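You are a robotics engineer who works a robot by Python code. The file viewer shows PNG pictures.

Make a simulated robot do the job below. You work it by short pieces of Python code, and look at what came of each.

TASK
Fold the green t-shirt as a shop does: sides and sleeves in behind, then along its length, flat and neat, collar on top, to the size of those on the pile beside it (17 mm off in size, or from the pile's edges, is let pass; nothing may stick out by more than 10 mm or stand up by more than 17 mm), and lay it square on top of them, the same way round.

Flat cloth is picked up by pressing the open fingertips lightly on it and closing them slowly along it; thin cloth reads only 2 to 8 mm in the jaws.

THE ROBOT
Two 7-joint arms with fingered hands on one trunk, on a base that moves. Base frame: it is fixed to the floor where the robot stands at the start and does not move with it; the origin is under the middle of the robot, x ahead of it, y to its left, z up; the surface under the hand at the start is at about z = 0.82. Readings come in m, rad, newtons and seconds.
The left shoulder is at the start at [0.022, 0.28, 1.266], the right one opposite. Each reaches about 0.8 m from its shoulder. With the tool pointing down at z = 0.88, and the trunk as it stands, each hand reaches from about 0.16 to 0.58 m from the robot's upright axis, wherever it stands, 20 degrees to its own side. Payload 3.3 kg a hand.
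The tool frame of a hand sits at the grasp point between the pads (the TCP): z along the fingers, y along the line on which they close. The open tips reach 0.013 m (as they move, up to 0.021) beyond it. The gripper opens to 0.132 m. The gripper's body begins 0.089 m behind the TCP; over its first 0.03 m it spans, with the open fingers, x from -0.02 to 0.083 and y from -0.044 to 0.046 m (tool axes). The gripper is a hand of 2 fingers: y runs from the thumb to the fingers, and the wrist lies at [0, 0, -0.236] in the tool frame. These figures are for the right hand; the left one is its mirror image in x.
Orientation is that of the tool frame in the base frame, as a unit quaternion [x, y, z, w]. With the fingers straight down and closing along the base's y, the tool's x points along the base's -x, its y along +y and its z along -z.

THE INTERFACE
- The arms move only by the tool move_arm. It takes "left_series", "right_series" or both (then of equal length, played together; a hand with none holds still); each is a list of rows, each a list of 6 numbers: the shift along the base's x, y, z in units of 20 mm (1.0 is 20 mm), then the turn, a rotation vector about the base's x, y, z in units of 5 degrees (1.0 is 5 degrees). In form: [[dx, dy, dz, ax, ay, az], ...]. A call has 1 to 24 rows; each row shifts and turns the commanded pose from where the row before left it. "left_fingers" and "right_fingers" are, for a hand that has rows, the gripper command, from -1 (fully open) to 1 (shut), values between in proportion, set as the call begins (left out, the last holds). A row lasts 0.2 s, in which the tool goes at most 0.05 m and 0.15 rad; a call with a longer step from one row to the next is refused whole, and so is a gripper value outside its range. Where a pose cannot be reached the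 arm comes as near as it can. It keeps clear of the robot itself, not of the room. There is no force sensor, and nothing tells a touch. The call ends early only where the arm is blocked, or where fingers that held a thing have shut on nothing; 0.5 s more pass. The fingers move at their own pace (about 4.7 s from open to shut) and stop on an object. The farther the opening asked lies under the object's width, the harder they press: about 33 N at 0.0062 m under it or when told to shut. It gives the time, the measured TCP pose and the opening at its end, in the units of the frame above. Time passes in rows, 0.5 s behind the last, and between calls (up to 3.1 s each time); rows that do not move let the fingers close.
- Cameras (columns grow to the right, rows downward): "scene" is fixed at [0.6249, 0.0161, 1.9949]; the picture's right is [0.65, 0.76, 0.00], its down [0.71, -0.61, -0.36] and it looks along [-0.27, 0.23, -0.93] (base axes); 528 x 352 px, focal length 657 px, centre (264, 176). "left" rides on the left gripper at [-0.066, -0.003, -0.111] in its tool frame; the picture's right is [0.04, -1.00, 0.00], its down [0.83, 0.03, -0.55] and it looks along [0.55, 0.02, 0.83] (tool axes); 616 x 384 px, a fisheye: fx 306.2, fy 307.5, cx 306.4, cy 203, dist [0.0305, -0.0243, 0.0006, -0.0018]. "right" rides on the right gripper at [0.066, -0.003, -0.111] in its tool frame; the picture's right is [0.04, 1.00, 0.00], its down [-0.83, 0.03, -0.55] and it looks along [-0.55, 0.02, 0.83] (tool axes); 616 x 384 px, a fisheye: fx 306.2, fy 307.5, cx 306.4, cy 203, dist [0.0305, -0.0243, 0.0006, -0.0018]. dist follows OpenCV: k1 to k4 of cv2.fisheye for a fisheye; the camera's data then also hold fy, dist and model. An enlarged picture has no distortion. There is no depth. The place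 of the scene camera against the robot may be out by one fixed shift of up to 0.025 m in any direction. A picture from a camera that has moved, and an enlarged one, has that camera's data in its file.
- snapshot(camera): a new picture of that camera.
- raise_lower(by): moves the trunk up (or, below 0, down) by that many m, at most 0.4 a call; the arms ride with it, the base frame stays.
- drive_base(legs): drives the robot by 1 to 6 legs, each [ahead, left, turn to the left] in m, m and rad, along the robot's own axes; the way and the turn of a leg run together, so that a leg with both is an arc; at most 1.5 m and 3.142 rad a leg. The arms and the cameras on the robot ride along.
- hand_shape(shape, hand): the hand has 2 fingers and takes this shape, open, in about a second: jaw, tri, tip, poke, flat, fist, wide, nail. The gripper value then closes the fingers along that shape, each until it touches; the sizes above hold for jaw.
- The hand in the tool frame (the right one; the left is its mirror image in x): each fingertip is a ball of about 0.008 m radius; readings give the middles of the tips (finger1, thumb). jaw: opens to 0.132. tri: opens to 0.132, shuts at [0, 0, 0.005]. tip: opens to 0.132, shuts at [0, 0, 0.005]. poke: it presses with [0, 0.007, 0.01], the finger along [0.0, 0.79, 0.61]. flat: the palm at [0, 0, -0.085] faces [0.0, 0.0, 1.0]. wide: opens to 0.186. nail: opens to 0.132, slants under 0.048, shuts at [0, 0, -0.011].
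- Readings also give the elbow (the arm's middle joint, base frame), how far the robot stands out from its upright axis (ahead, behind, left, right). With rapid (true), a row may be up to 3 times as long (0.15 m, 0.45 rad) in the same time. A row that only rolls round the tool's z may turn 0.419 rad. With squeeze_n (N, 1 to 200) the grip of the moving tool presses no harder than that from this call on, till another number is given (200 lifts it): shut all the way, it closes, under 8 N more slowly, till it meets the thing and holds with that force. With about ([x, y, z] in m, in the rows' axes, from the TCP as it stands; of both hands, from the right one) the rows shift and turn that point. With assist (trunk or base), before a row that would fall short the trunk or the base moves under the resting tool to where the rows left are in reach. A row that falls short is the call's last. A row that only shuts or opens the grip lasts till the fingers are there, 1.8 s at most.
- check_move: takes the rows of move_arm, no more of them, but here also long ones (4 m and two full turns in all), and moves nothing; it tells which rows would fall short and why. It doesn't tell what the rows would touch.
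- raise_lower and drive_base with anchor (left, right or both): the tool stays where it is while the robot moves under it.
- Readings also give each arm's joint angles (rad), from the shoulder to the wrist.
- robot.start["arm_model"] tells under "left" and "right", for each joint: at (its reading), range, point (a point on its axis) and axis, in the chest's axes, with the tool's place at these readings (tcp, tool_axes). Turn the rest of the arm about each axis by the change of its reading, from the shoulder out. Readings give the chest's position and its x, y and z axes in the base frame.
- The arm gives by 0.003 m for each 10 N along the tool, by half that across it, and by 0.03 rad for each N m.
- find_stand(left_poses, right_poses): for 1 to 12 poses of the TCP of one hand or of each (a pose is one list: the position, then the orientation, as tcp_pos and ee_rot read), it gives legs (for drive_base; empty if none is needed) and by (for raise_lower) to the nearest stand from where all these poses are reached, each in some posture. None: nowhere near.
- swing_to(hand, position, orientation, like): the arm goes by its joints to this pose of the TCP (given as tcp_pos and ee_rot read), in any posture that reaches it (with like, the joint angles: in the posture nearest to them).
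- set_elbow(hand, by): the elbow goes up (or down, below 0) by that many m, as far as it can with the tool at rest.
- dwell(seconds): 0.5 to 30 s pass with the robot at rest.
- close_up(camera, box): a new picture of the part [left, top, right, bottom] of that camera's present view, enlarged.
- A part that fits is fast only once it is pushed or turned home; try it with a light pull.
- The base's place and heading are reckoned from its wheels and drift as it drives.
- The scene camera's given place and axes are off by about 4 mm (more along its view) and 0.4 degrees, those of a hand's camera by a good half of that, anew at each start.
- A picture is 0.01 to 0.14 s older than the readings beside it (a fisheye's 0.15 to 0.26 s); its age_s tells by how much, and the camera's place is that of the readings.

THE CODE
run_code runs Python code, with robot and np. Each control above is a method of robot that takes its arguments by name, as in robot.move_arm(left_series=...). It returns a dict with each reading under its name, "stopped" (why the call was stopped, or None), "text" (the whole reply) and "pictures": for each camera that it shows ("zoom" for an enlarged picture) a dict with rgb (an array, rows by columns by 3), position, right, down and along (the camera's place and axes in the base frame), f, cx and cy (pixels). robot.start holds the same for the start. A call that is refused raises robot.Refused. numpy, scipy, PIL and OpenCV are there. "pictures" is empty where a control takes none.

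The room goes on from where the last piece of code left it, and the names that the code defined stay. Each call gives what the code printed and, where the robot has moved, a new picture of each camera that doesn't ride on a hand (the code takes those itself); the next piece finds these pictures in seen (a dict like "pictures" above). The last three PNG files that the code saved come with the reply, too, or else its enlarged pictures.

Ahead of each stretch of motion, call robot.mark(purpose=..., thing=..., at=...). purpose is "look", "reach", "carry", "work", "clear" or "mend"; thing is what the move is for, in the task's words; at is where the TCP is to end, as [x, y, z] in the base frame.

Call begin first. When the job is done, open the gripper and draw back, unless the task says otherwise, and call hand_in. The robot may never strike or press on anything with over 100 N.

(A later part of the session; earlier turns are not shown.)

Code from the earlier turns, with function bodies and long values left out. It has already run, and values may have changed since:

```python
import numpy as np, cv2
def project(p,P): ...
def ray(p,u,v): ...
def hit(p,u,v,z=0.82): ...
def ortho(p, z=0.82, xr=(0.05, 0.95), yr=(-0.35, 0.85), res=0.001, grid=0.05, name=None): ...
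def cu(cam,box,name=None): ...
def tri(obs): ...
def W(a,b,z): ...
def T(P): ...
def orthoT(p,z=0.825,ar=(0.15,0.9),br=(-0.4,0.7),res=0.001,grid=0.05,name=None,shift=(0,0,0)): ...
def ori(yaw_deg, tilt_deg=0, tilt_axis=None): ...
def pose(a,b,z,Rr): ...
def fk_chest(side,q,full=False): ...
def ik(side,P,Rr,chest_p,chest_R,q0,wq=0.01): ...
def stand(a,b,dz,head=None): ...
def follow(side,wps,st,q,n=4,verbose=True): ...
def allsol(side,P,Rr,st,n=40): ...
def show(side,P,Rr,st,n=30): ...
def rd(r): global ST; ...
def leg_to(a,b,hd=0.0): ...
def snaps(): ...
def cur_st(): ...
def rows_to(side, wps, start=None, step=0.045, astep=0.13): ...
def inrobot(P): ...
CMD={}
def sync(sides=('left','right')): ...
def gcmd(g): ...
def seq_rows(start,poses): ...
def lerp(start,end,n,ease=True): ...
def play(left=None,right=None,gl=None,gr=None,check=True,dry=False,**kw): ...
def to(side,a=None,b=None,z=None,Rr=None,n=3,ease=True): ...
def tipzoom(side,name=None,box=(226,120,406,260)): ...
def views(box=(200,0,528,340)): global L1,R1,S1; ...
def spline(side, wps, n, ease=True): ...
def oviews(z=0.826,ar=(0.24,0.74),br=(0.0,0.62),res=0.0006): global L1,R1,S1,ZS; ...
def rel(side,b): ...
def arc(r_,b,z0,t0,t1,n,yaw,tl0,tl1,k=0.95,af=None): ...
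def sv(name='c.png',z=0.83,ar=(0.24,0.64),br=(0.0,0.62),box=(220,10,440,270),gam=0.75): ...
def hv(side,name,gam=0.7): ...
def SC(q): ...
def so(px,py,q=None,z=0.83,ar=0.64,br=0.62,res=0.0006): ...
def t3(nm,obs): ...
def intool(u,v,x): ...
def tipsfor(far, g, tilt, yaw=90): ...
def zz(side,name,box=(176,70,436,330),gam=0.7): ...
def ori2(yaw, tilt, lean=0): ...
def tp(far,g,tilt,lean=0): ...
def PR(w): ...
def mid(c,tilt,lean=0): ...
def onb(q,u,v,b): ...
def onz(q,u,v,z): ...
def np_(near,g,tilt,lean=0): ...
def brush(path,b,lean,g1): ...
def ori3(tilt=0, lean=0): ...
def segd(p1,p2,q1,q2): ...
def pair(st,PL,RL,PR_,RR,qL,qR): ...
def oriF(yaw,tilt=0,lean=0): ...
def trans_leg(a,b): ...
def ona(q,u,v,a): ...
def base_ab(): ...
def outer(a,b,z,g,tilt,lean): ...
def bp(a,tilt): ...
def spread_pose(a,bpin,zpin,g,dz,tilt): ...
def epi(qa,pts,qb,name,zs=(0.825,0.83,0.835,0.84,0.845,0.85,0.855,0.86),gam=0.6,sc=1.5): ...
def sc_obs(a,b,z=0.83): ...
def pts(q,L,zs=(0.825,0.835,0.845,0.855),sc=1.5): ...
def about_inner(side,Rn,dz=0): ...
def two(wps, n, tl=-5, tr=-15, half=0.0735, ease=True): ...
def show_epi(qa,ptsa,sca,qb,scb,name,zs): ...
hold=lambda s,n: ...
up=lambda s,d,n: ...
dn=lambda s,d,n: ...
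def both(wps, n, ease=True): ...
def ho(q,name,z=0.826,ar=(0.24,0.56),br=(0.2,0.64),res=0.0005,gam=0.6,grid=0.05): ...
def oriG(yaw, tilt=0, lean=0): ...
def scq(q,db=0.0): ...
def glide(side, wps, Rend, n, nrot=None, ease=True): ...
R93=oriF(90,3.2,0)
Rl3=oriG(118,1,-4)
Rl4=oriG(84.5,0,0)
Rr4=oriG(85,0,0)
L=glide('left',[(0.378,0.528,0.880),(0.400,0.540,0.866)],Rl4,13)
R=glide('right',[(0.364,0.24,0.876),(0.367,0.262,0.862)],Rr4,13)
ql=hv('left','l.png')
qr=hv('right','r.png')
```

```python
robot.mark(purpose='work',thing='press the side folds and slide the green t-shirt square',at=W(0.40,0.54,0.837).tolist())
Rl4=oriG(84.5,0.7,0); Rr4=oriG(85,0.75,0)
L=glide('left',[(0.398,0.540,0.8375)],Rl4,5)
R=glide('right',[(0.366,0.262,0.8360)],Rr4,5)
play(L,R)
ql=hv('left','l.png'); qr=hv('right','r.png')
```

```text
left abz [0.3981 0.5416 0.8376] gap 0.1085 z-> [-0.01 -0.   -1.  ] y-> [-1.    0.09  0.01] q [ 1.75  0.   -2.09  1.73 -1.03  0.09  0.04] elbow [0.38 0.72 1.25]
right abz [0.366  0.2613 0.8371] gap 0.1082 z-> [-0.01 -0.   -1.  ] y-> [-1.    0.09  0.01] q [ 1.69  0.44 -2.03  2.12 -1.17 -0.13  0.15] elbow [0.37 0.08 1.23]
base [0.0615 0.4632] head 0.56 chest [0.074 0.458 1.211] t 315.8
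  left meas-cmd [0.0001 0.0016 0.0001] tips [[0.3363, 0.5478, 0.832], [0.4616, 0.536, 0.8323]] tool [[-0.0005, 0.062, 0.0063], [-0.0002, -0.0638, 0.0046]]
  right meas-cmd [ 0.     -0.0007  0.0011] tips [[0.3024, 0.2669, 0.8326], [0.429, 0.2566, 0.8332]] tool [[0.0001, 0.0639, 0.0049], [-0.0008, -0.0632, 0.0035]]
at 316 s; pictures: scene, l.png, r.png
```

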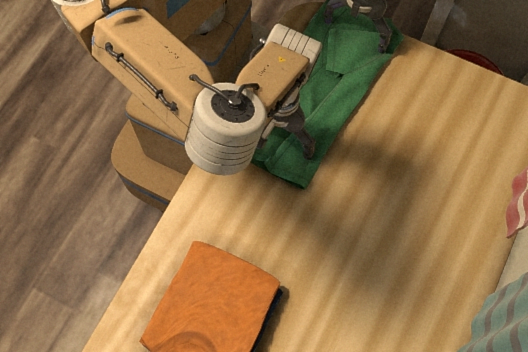

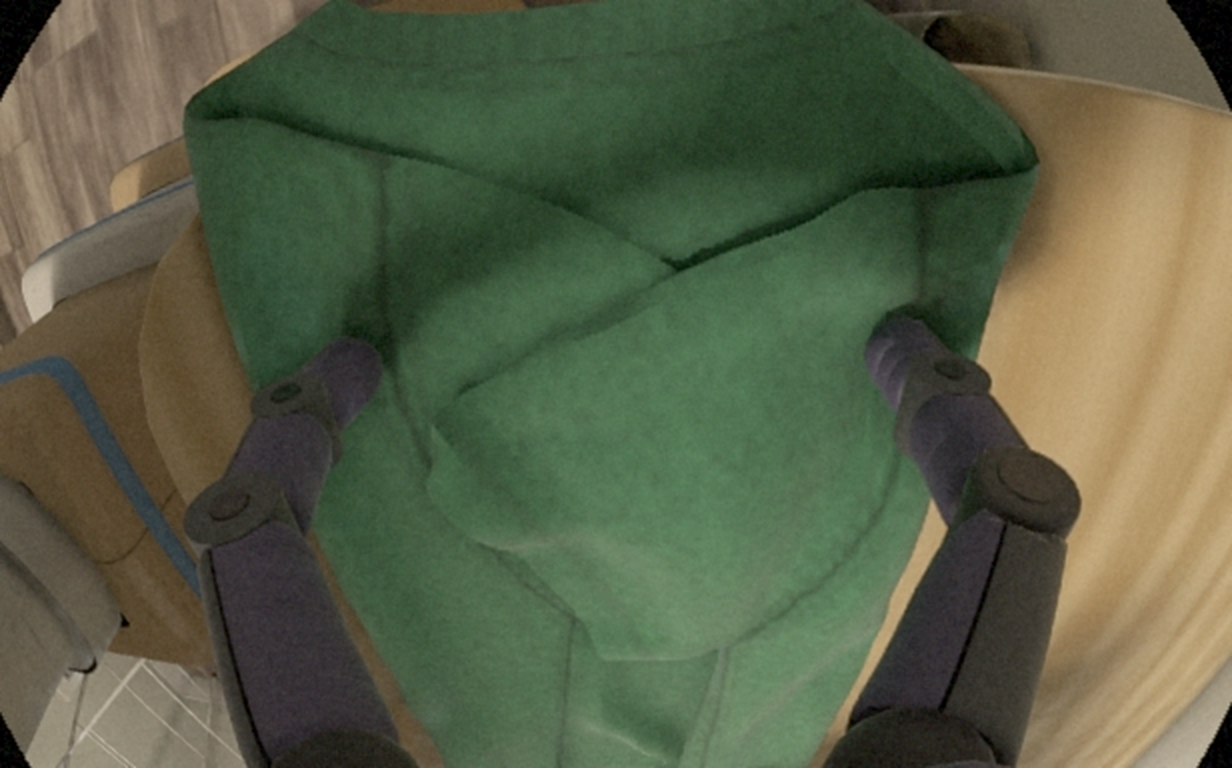

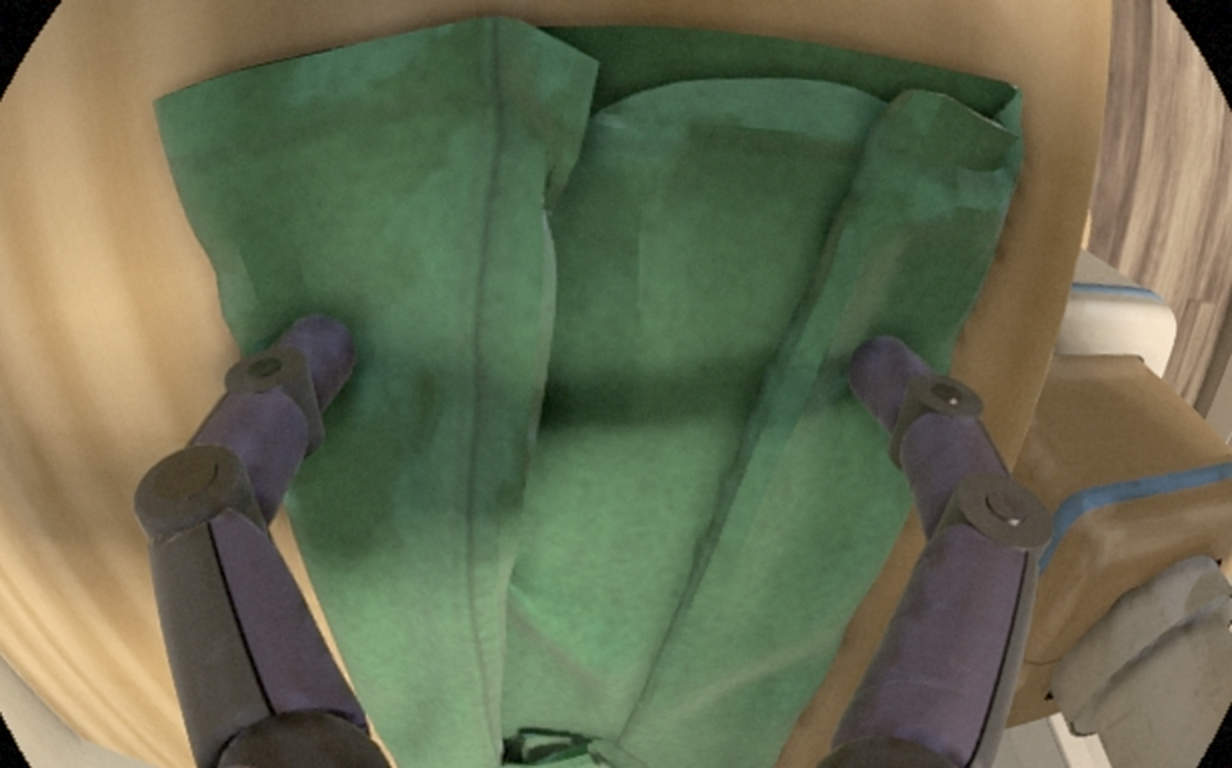

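```python
ql0,qr0=ql,qr
Rl5=oriG(89,0.7,0); Rr5=oriG(87.7,0.75,0)
L=glide('left',[(0.398,0.5415,0.8366),(0.398,0.554,0.8364)],Rl5,5)
R=glide('right',[(0.379,0.274,0.8358)],Rr5,5)
play(L,R)
ql=hv('left','l.png'); qr=hv('right','r.png'); q=sv('c.png',ar=(0.22,0.62),br=(0.1,0.70))
```

```text
left abz [0.3983 0.5546 0.8366] gap 0.1109 z-> [-0.01 -0.   -1.  ] y-> [-1.    0.02  0.01] q [ 1.75  0.05 -2.09  1.77 -1.04  0.06  0.1 ] elbow [0.38 0.73 1.24]
right abz [0.3786 0.2737 0.8374] gap 0.1121 z-> [-0.01 -0.   -1.  ] y-> [-1.    0.04  0.01] q [ 1.69  0.39 -2.02  2.04 -1.17 -0.09  0.08] elbow [0.37 0.09 1.23]
base [0.0614 0.4631] head 0.56 chest [0.074 0.458 1.211] t 317.3
  left meas-cmd [0.0003 0.0006 0.0002] tips [[0.3344, 0.5558, 0.8313], [0.462, 0.5531, 0.8326]] tool [[0.0002, 0.0639, 0.0058], [0.0002, -0.0637, 0.0035]]
  right meas-cmd [-0.0004 -0.0003  0.0016] tips [[0.3143, 0.2766, 0.8318], [0.4408, 0.271, 0.8312]] tool [[-0.0003, 0.0643, 0.0062], [0.0002, -0.0623, 0.0056]]
at 318 s; pictures: scene, l.png, r.png, c.png
```

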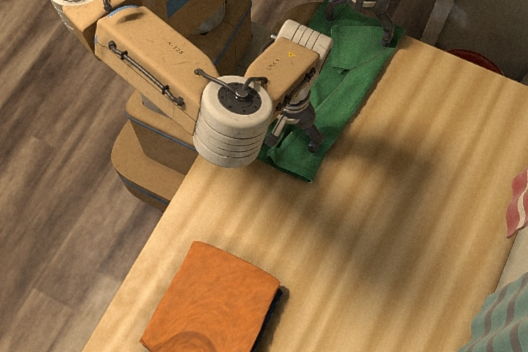

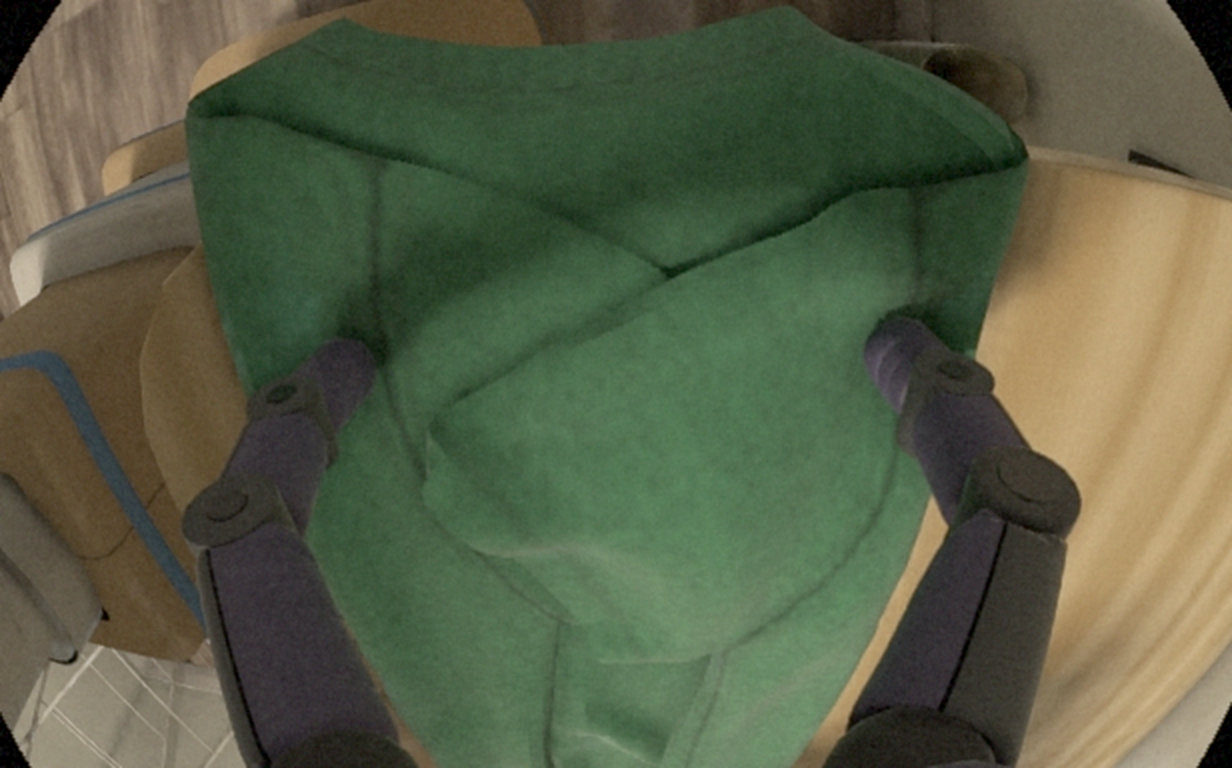

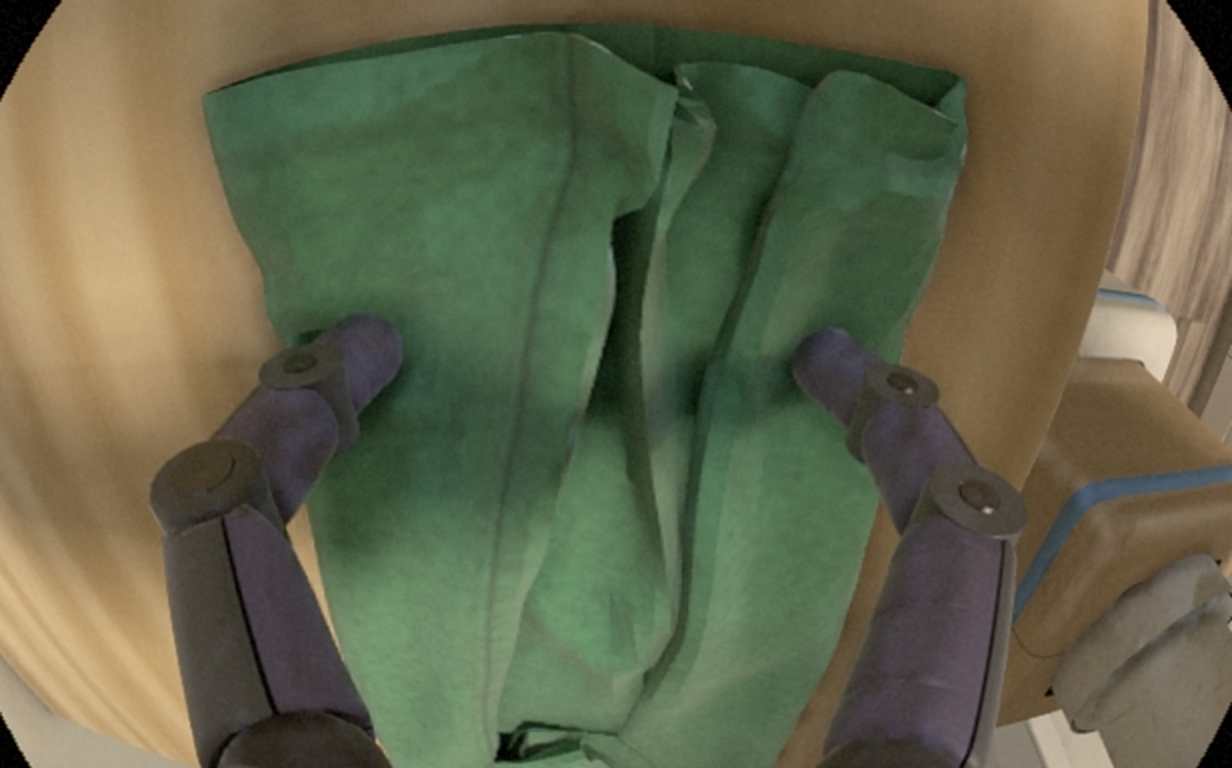

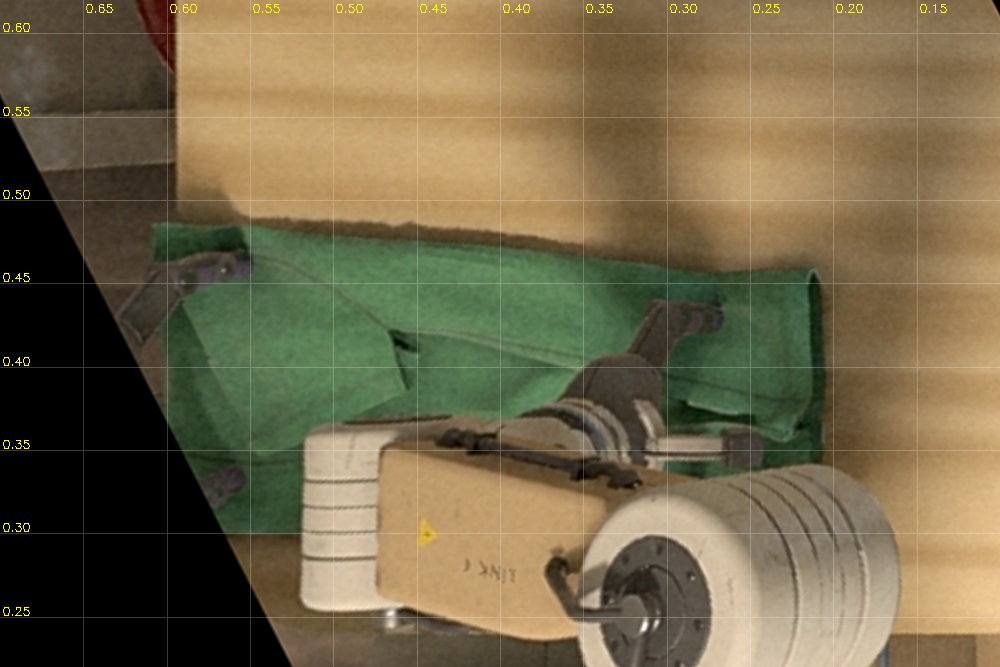

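```python
r=robot.snapshot(camera='right'); print(r['text'][:1500])
qr=hv('right','r.png'); ho(qr,'a.png',z=0.828,ar=(0.24,0.52),br=(0.16,0.52))
```

```text
taken
at 318 s; pictures: r.png, a.png
```

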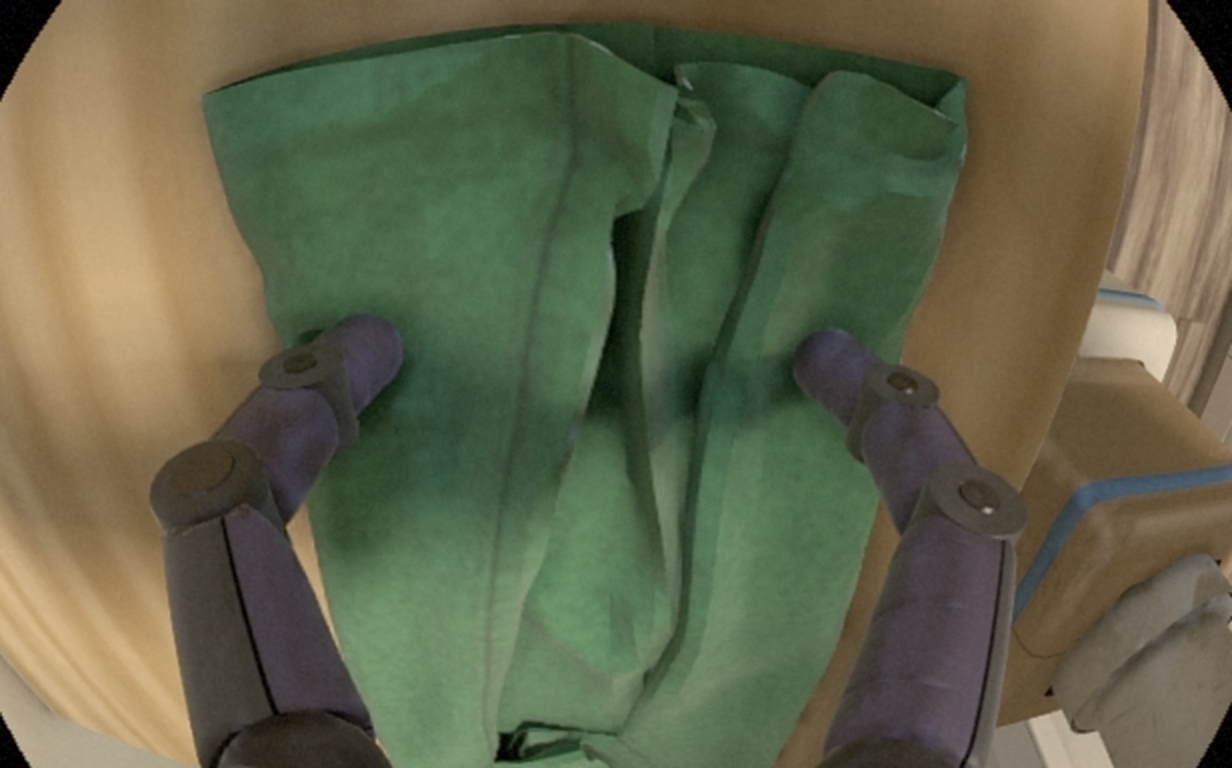

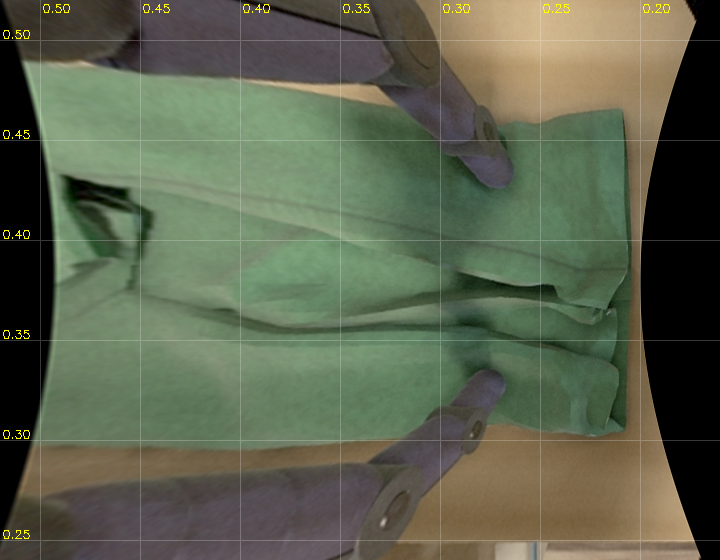

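```python
robot.mark(purpose='mend',thing='draw the ridge in the green t-shirt flat',at=CMD['right'][0].tolist())
play(None,to('right',z=0.8364,n=5),gr=0.113)
qr=hv('right','r.png'); ho(qr,'a.png',z=0.828,ar=(0.24,0.52),br=(0.16,0.52)); ql=hv('left','l.png')
```

```text
left abz [0.3985 0.555  0.8366] gap 0.1104 z-> [-0.01 -0.   -1.  ] y-> [-1.    0.02  0.01] q [ 1.75  0.05 -2.09  1.77 -1.04  0.06  0.1 ] elbow [0.38 0.73 1.24]
right abz [0.3789 0.2741 0.8379] gap 0.0828 z-> [-0.02 -0.   -1.  ] y-> [-1.    0.04  0.02] q [ 1.69  0.39 -2.01  2.03 -1.17 -0.08  0.07] elbow [0.37 0.09 1.23]
base [0.0615 0.4632] head 0.56 chest [0.074 0.458 1.211] t 320.1
  right meas-cmd [-0.0001  0.0001  0.0015] tips [[0.3314, 0.2752, 0.8325], [0.4279, 0.2719, 0.8326]] tool [[0.0007, 0.0474, 0.0062], [0.0004, -0.0492, 0.0045]]
at 320 s; pictures: scene, r.png, a.png, l.png
```

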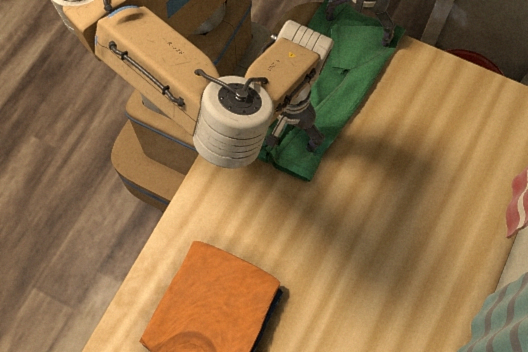

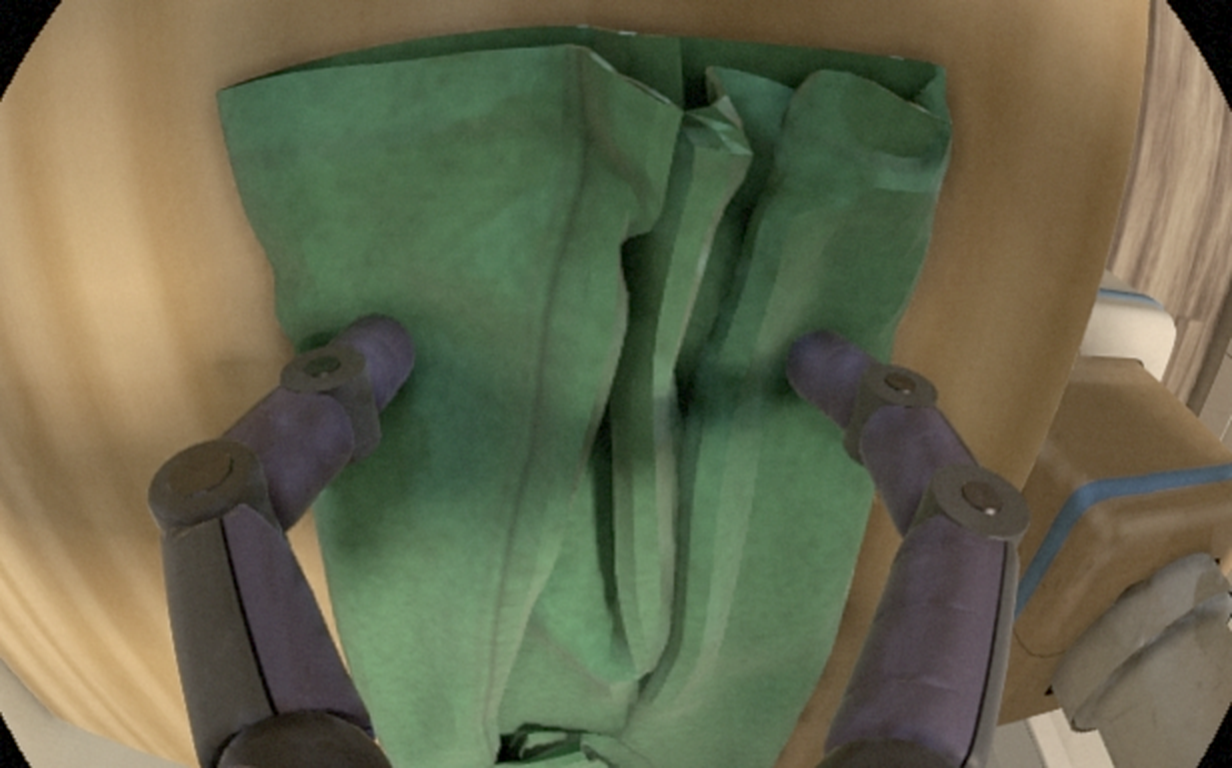

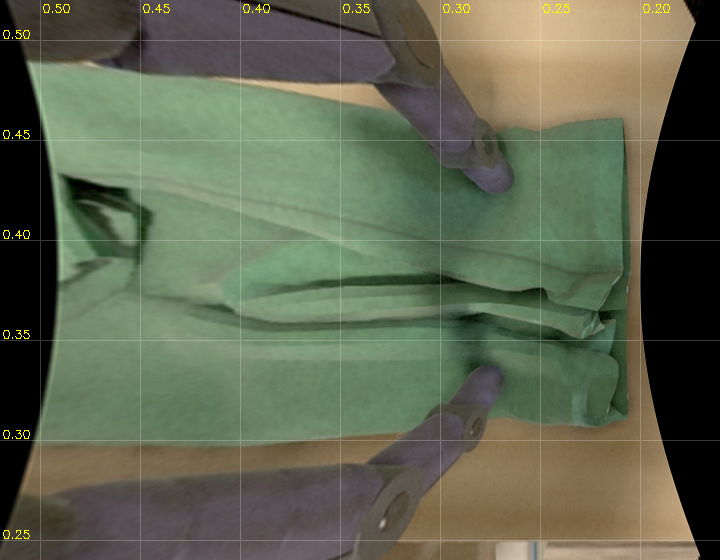

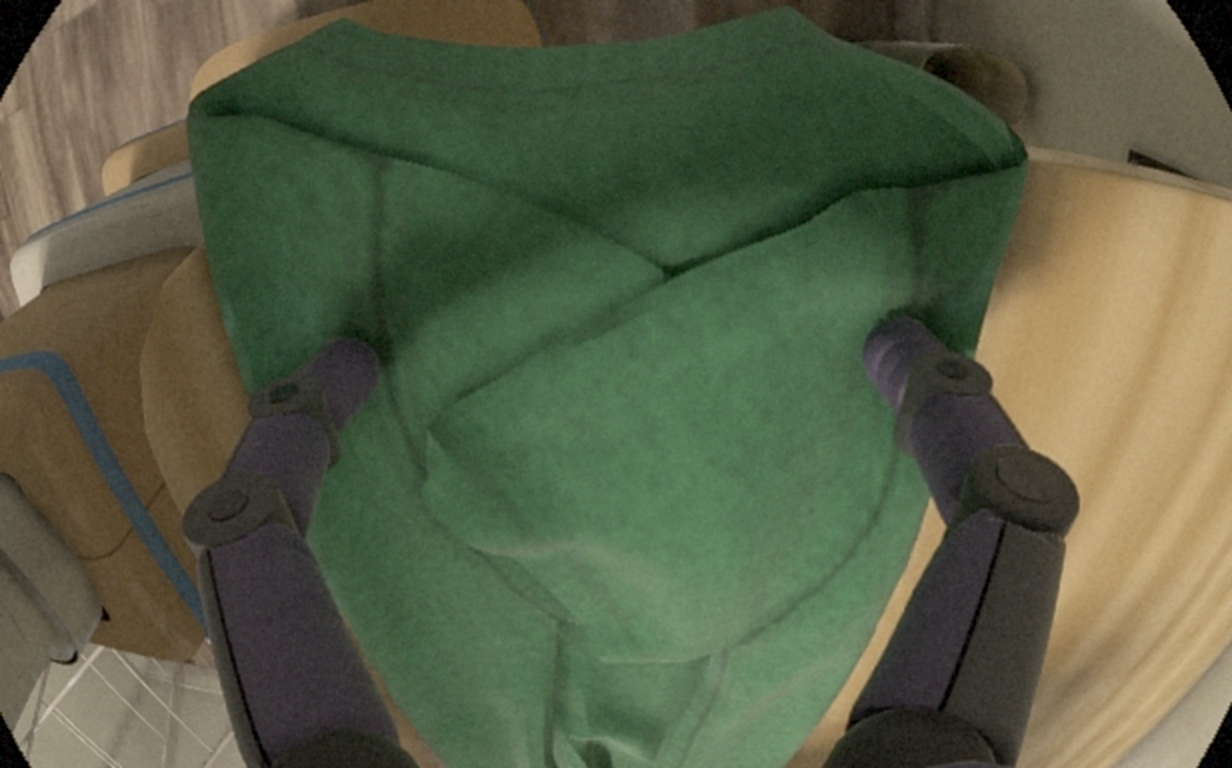

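```python
play(None,to('right',z=0.8368,n=5),gr=0.119)
qr=hv('right','r.png'); ho(qr,'a.png',z=0.828,ar=(0.24,0.52),br=(0.16,0.52))
```

```text
left abz [0.3986 0.5552 0.8364] gap 0.1097 z-> [-0.01 -0.   -1.  ] y-> [-1.    0.02  0.01] q [ 1.75  0.05 -2.09  1.77 -1.04  0.06  0.1 ] elbow [0.38 0.73 1.24]
right abz [0.3788 0.274  0.8376] gap 0.041 z-> [-0.01 -0.   -1.  ] y-> [-1.    0.04  0.01] q [ 1.69  0.39 -2.01  2.04 -1.17 -0.09  0.08] elbow [0.37 0.09 1.23]
base [0.0615 0.4632] head 0.56 chest [0.074 0.458 1.211] t 322.5
  right meas-cmd [-0.0002  0.      0.0008] tips [[0.3526, 0.2753, 0.8341], [0.4059, 0.2736, 0.8322]] tool [[-0.0003, 0.0262, 0.0038], [-0.0006, -0.0271, 0.005]]
at 323 s; pictures: scene, r.png, a.png
```

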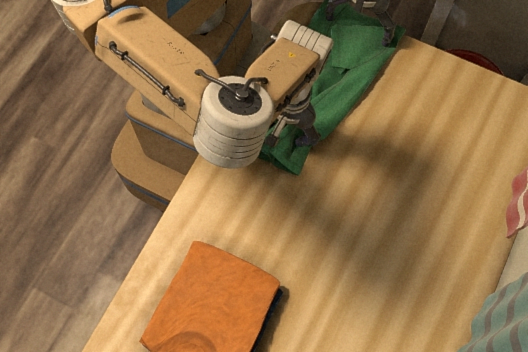

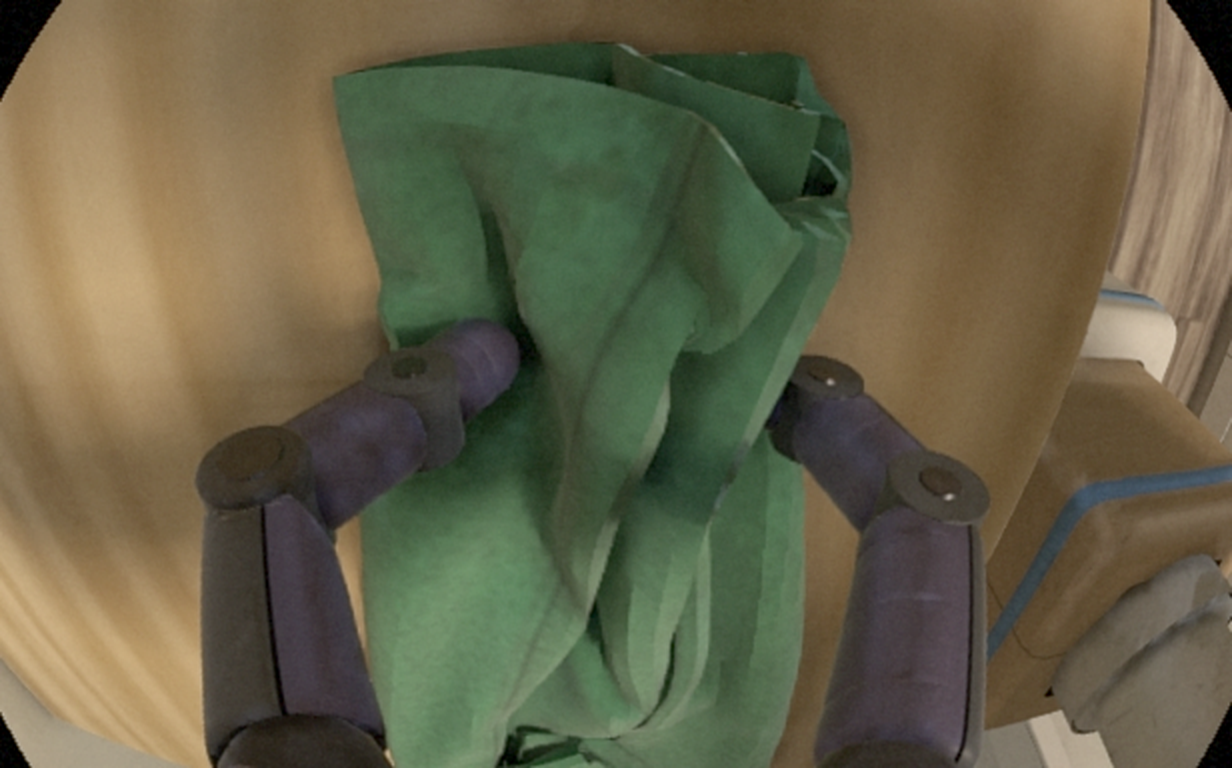

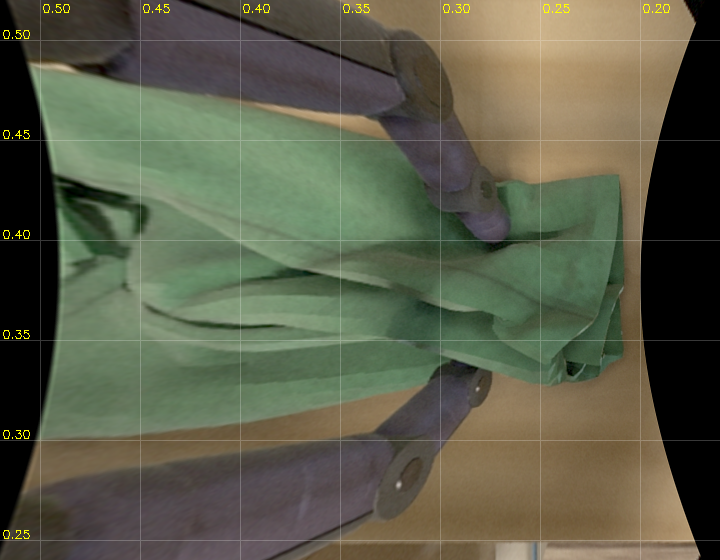

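```python
import time
robot.mark(purpose='mend',thing='spread the gathered hem half of the green t-shirt',at=(CMD['right'][0]+[0,0,0.025]).tolist())
Z=[[0,0,0,0,0,0]]
r=robot.move_arm(right_series=Z*2,right_fingers=-1,squeeze_n=2)
print(r['stopped'],r['right_finger_gap'],r['right_fingertips'],r['clock'])
g1=r['right_finger_gap']
if g1>0.047 and not r['stopped']:
    r=robot.move_arm(right_series=Z*1)
    print(r['stopped'],r['right_finger_gap'],r['right_fingertips'],r['clock'])
    g2=r['right_finger_gap']; nh=int(max(0,round(((0.110-g2)/0.028-0.45)/0.2)))
    print('hold rows',nh)
    play(None,hold('right',nh)+up('right',0.024,3),check=False)
else:
    rd(r)
qr=hv('right','r.png'); ho(qr,'a.png',z=0.828,ar=(0.24,0.52),br=(0.16,0.52))
```

```text
None 0.1315 [[0.0007, 0.0736, 0.0047], [0.0, -0.0749, 0.0041]] 324.5
None 0.1318 [[0.0007, 0.0736, 0.0047], [0.0001, -0.0754, 0.0054]] 324.8
hold rows 0
left abz [0.3984 0.5551 0.8367] gap 0.1075 z-> [-0.01 -0.   -1.  ] y-> [-1.    0.02  0.  ] q [ 1.75  0.05 -2.09  1.78 -1.04  0.06  0.1 ] elbow [0.38 0.73 1.24]
right abz [0.3785 0.2735 0.8612] gap 0.1318 z-> [-0.02 -0.   -1.  ] y-> [-1.    0.04  0.02] q [ 1.75  0.41 -1.98  2.08 -1.2  -0.03  0.11] elbow [0.37 0.09 1.24]
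base [0.0615 0.4632] head 0.56 chest [0.074 0.458 1.211] t 325.9
  right meas-cmd [-0.0005 -0.0005  0.0004] tips [[0.3049, 0.2756, 0.8577], [0.4537, 0.2705, 0.8546]] tool [[0.0007, 0.0736, 0.0047], [0.0001, -0.0754, 0.0054]]
at 326 s; pictures: scene, r.png, a.png
```

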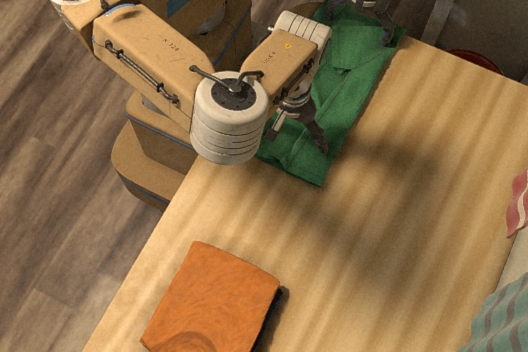

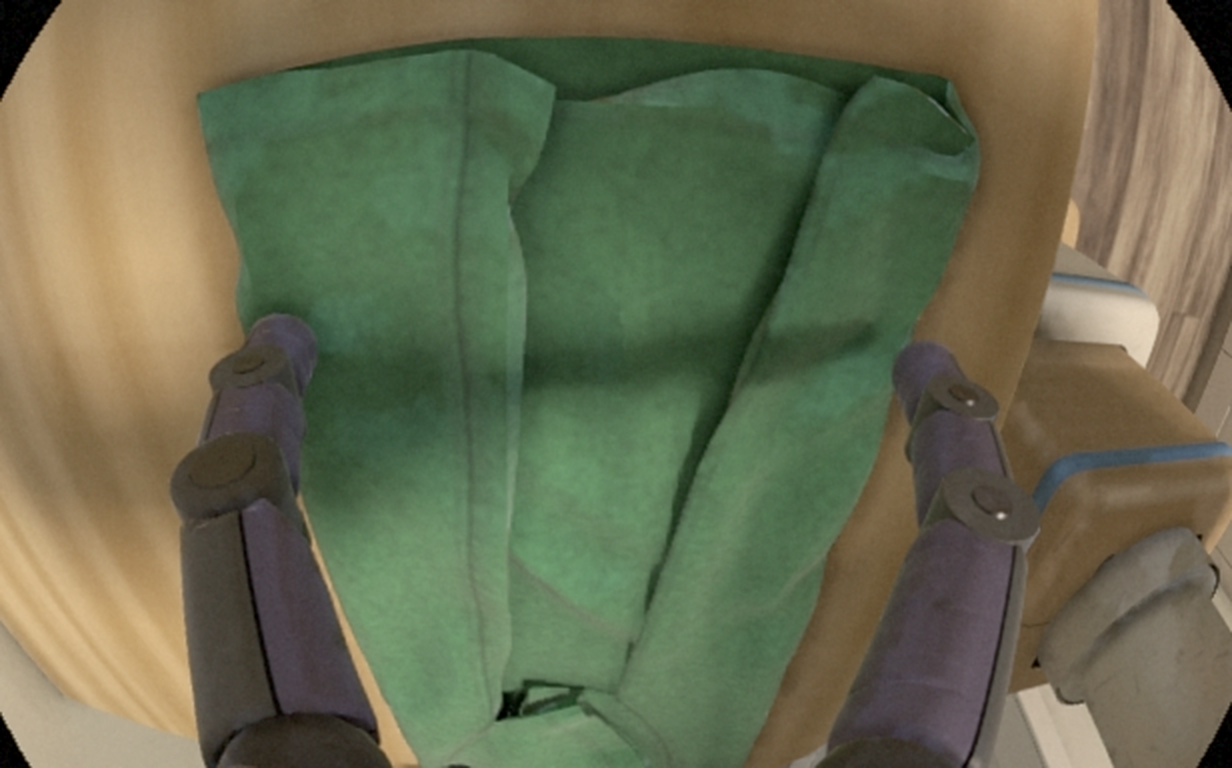

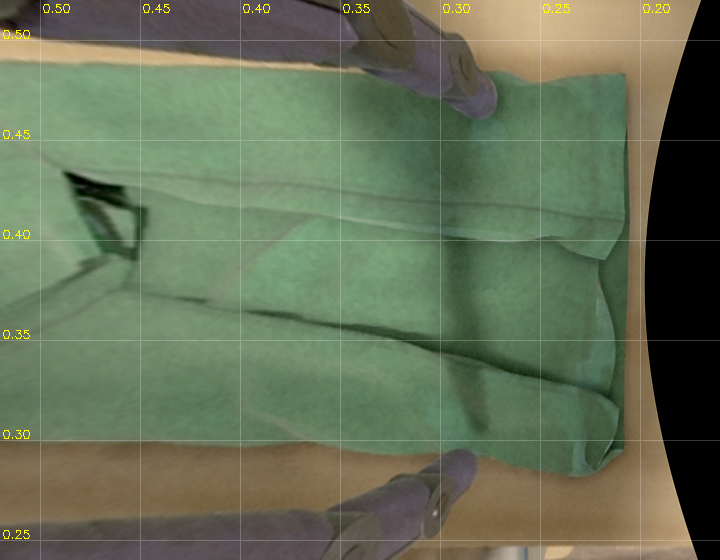

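```python
q=sv('c.png',ar=(0.22,0.62),br=(0.1,0.70)); ql=hv('left','l.png'); ho(ql,'b.png',z=0.826,ar=(0.26,0.54),br=(0.36,0.70))
```

```text
at 326 s; pictures: c.png, l.png, b.png
```

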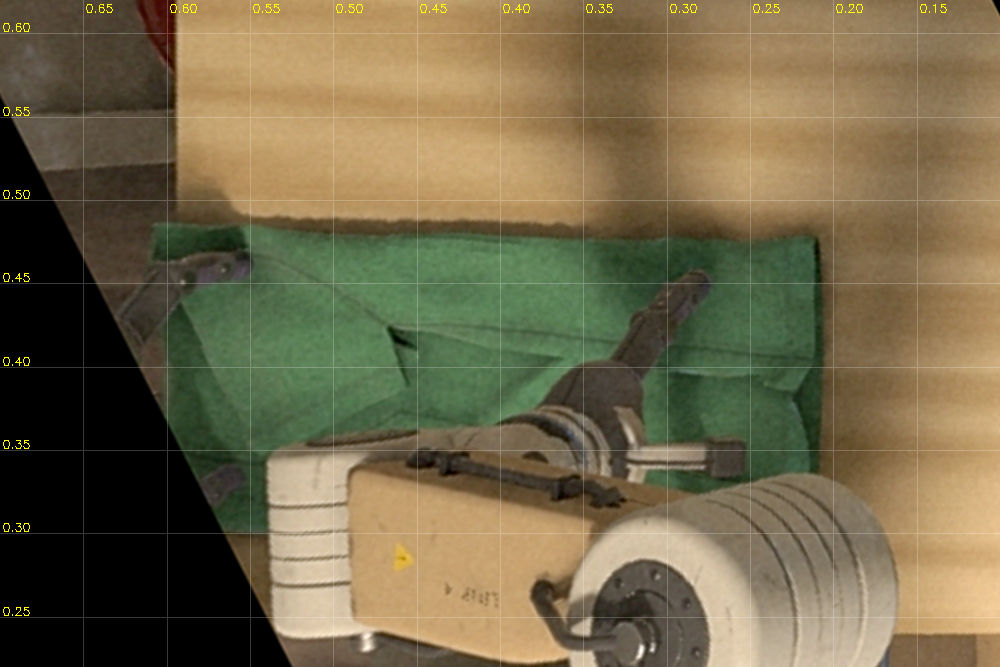

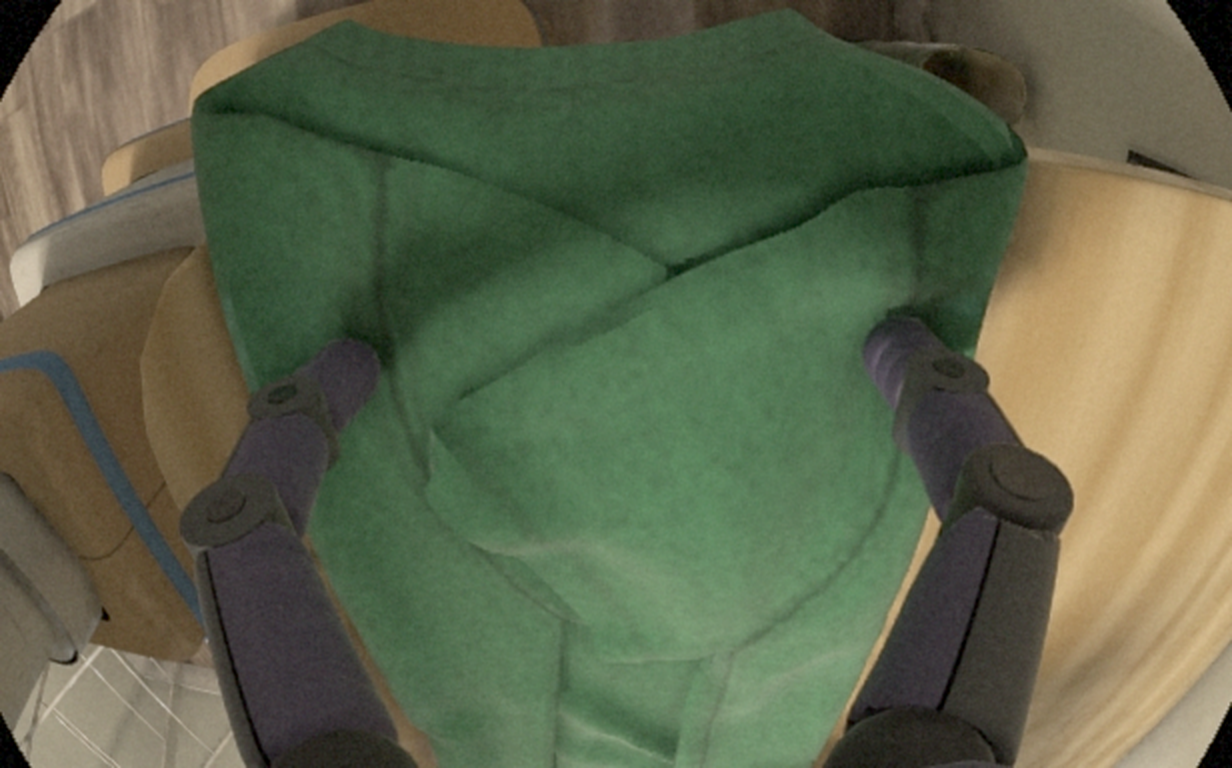

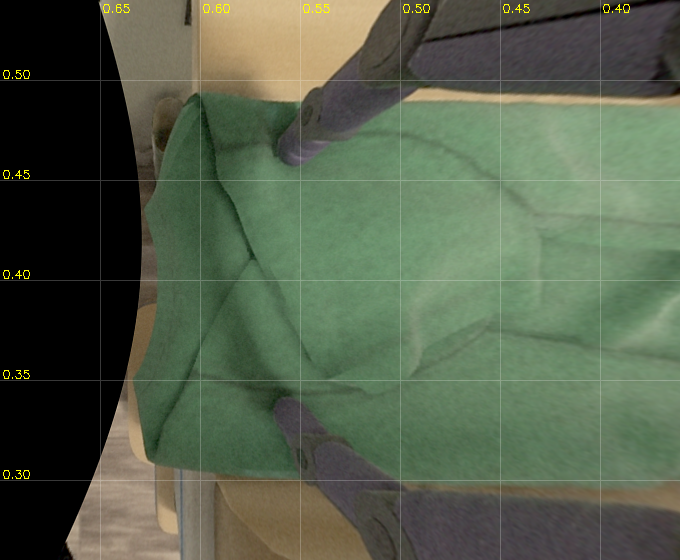

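```python
robot.mark(purpose='work',thing='slide the shoulders of the green t-shirt over the table end',at=W(0.399,0.570,0.8366).tolist())
Rl6=oriG(94.5,0.7,0)
L=glide('left',[(0.400,0.569,0.8367)],Rl6,5)
play(L,None,squeeze_n=1)
ql=hv('left','l.png'); ho(ql,'b.png',z=0.826,ar=(0.26,0.54),br=(0.36,0.70)); qr=cu('right',[0,0,616,384]) if False else robot.snapshot(camera='right')['pictures']['right']; ho(qr,'a.png',z=0.830,ar=(0.24,0.52),br=(0.16,0.52)); 
```

```text
left abz [0.4001 0.57   0.8367] gap 0.1104 z-> [-0.01 -0.   -1.  ] y-> [-1.   -0.08  0.01] q [ 1.75  0.1  -2.09  1.8  -1.04  0.04  0.17] elbow [0.38 0.75 1.24]
right abz [0.3786 0.2736 0.8612] gap 0.1318 z-> [-0.02 -0.   -1.  ] y-> [-1.    0.04  0.02] q [ 1.75  0.41 -1.98  2.08 -1.2  -0.03  0.11] elbow [0.37 0.09 1.24]
base [0.0615 0.4632] head 0.56 chest [0.074 0.458 1.211] t 327.3
  left meas-cmd [0.0001 0.001  0.    ] tips [[0.3375, 0.565, 0.8321], [0.4631, 0.5753, 0.8309]] tool [[0.0002, 0.0628, 0.005], [-0.0005, -0.0632, 0.0054]]
at 327 s; pictures: scene, l.png, b.png, a.png
```

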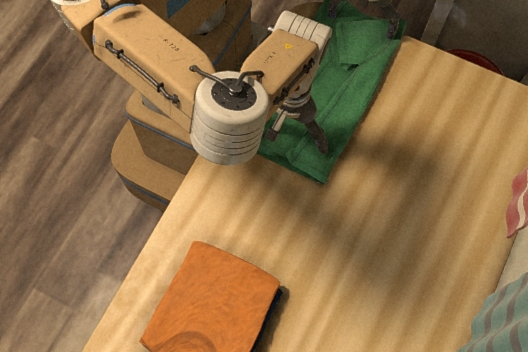

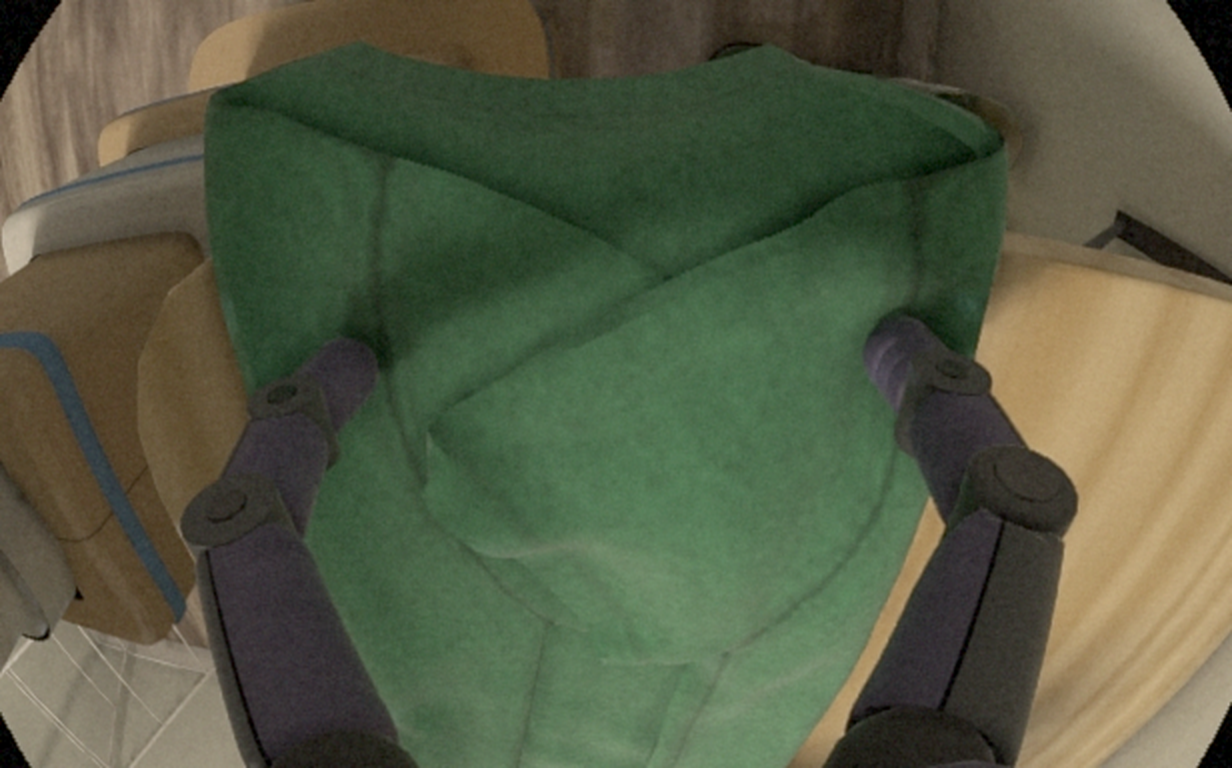

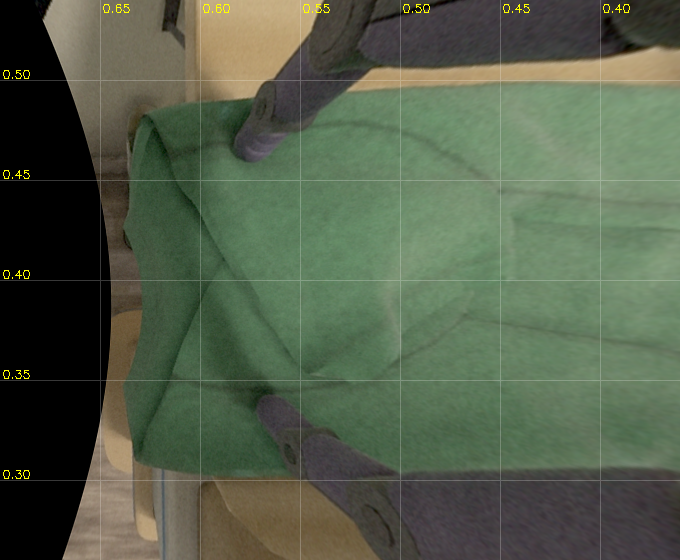

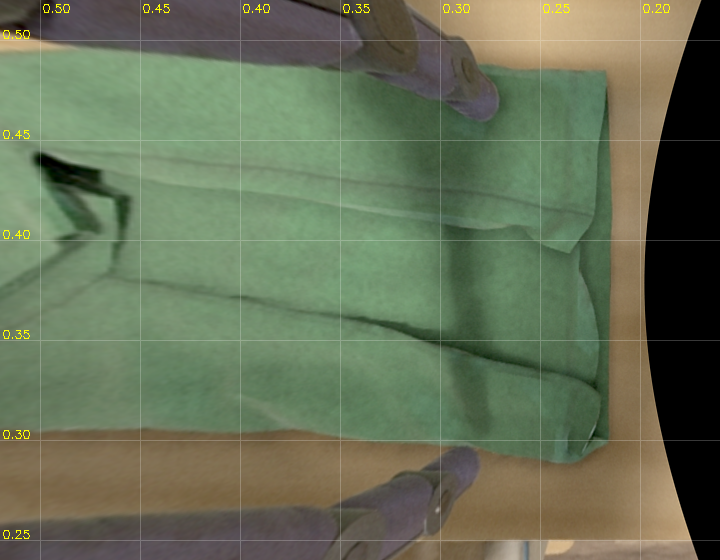

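```python
robot.mark(purpose='work',thing='stroke the near hem flap of the green t-shirt in',at=W(0.40,0.256,0.846).tolist())
Rb=oriG(88,-5,0); tipv=np.array([0.0007,0.0736,0.0047])
def tcp_for(a,b,z,Rr,tv): return tuple(T(W(a,b,z)-Rr.apply(tv)))
p1=tcp_for(0.305,0.256,0.8345,Rb,tipv); p2=tcp_for(0.325,0.256,0.8345,Rb,tipv); print(p1,p2)
play(None,glide('right',[(p1[0],p1[1],p1[2]+0.008),p1],Rb,5,nrot=4)) 
play(None,glide('right',[p2],Rb,5))
qr=hv('right','r.png'); ho(qr,'a.png',z=0.830,ar=(0.24,0.52),br=(0.16,0.52)); 
```

```text
(np.float64(0.37789031245288773), np.float64(0.25415504088166047), np.float64(0.8455967777472588)) (np.float64(0.39789031245288775), np.float64(0.2541550408816604), np.float64(0.8455967777472588))
left abz [0.4001 0.5701 0.8371] gap 0.1097 z-> [-0.01 -0.   -1.  ] y-> [-1.   -0.08  0.01] q [ 1.75  0.1  -2.09  1.8  -1.05  0.04  0.17] elbow [0.38 0.75 1.24]
right abz [0.3778 0.2536 0.8458] gap 0.1318 z-> [ 0.08 -0.   -1.  ] y-> [-1.    0.04 -0.08] q [ 1.71  0.46 -2.02  2.18 -1.19 -0.22  0.14] elbow [0.36 0.07 1.23]
base [0.0615 0.4632] head 0.56 chest [0.074 0.458 1.211] t 328.8
  right meas-cmd [-0.0001 -0.0005  0.0002] tips [[0.3048, 0.2557, 0.8351], [0.4533, 0.2507, 0.8466]] tool [[0.0007, 0.0736, 0.0047], [0.0001, -0.0754, 0.0054]]
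left abz [0.4   0.57  0.837] gap 0.1094 z-> [-0.01 -0.   -1.  ] y-> [-1.   -0.08  0.01] q [ 1.75  0.1  -2.08  1.8  -1.05  0.04  0.17] elbow [0.38 0.75 1.24]
right abz [0.3974 0.2536 0.8456] gap 0.1318 z-> [ 0.08 -0.   -1.  ] y-> [-1.    0.04 -0.08] q [ 1.73  0.46 -2.04  2.1  -1.16 -0.18  0.06] elbow [0.36 0.07 1.24]
base [0.0615 0.4632] head 0.56 chest [0.075 0.458 1.211] t 330.2
  right meas-cmd [-0.0005 -0.0006  0.    ] tips [[0.3245, 0.2556, 0.8349], [0.473, 0.2506, 0.8464]] tool [[0.0007, 0.0736, 0.0047], [0.0001, -0.0754, 0.0054]]
at 330 s; pictures: scene, r.png, a.png
```

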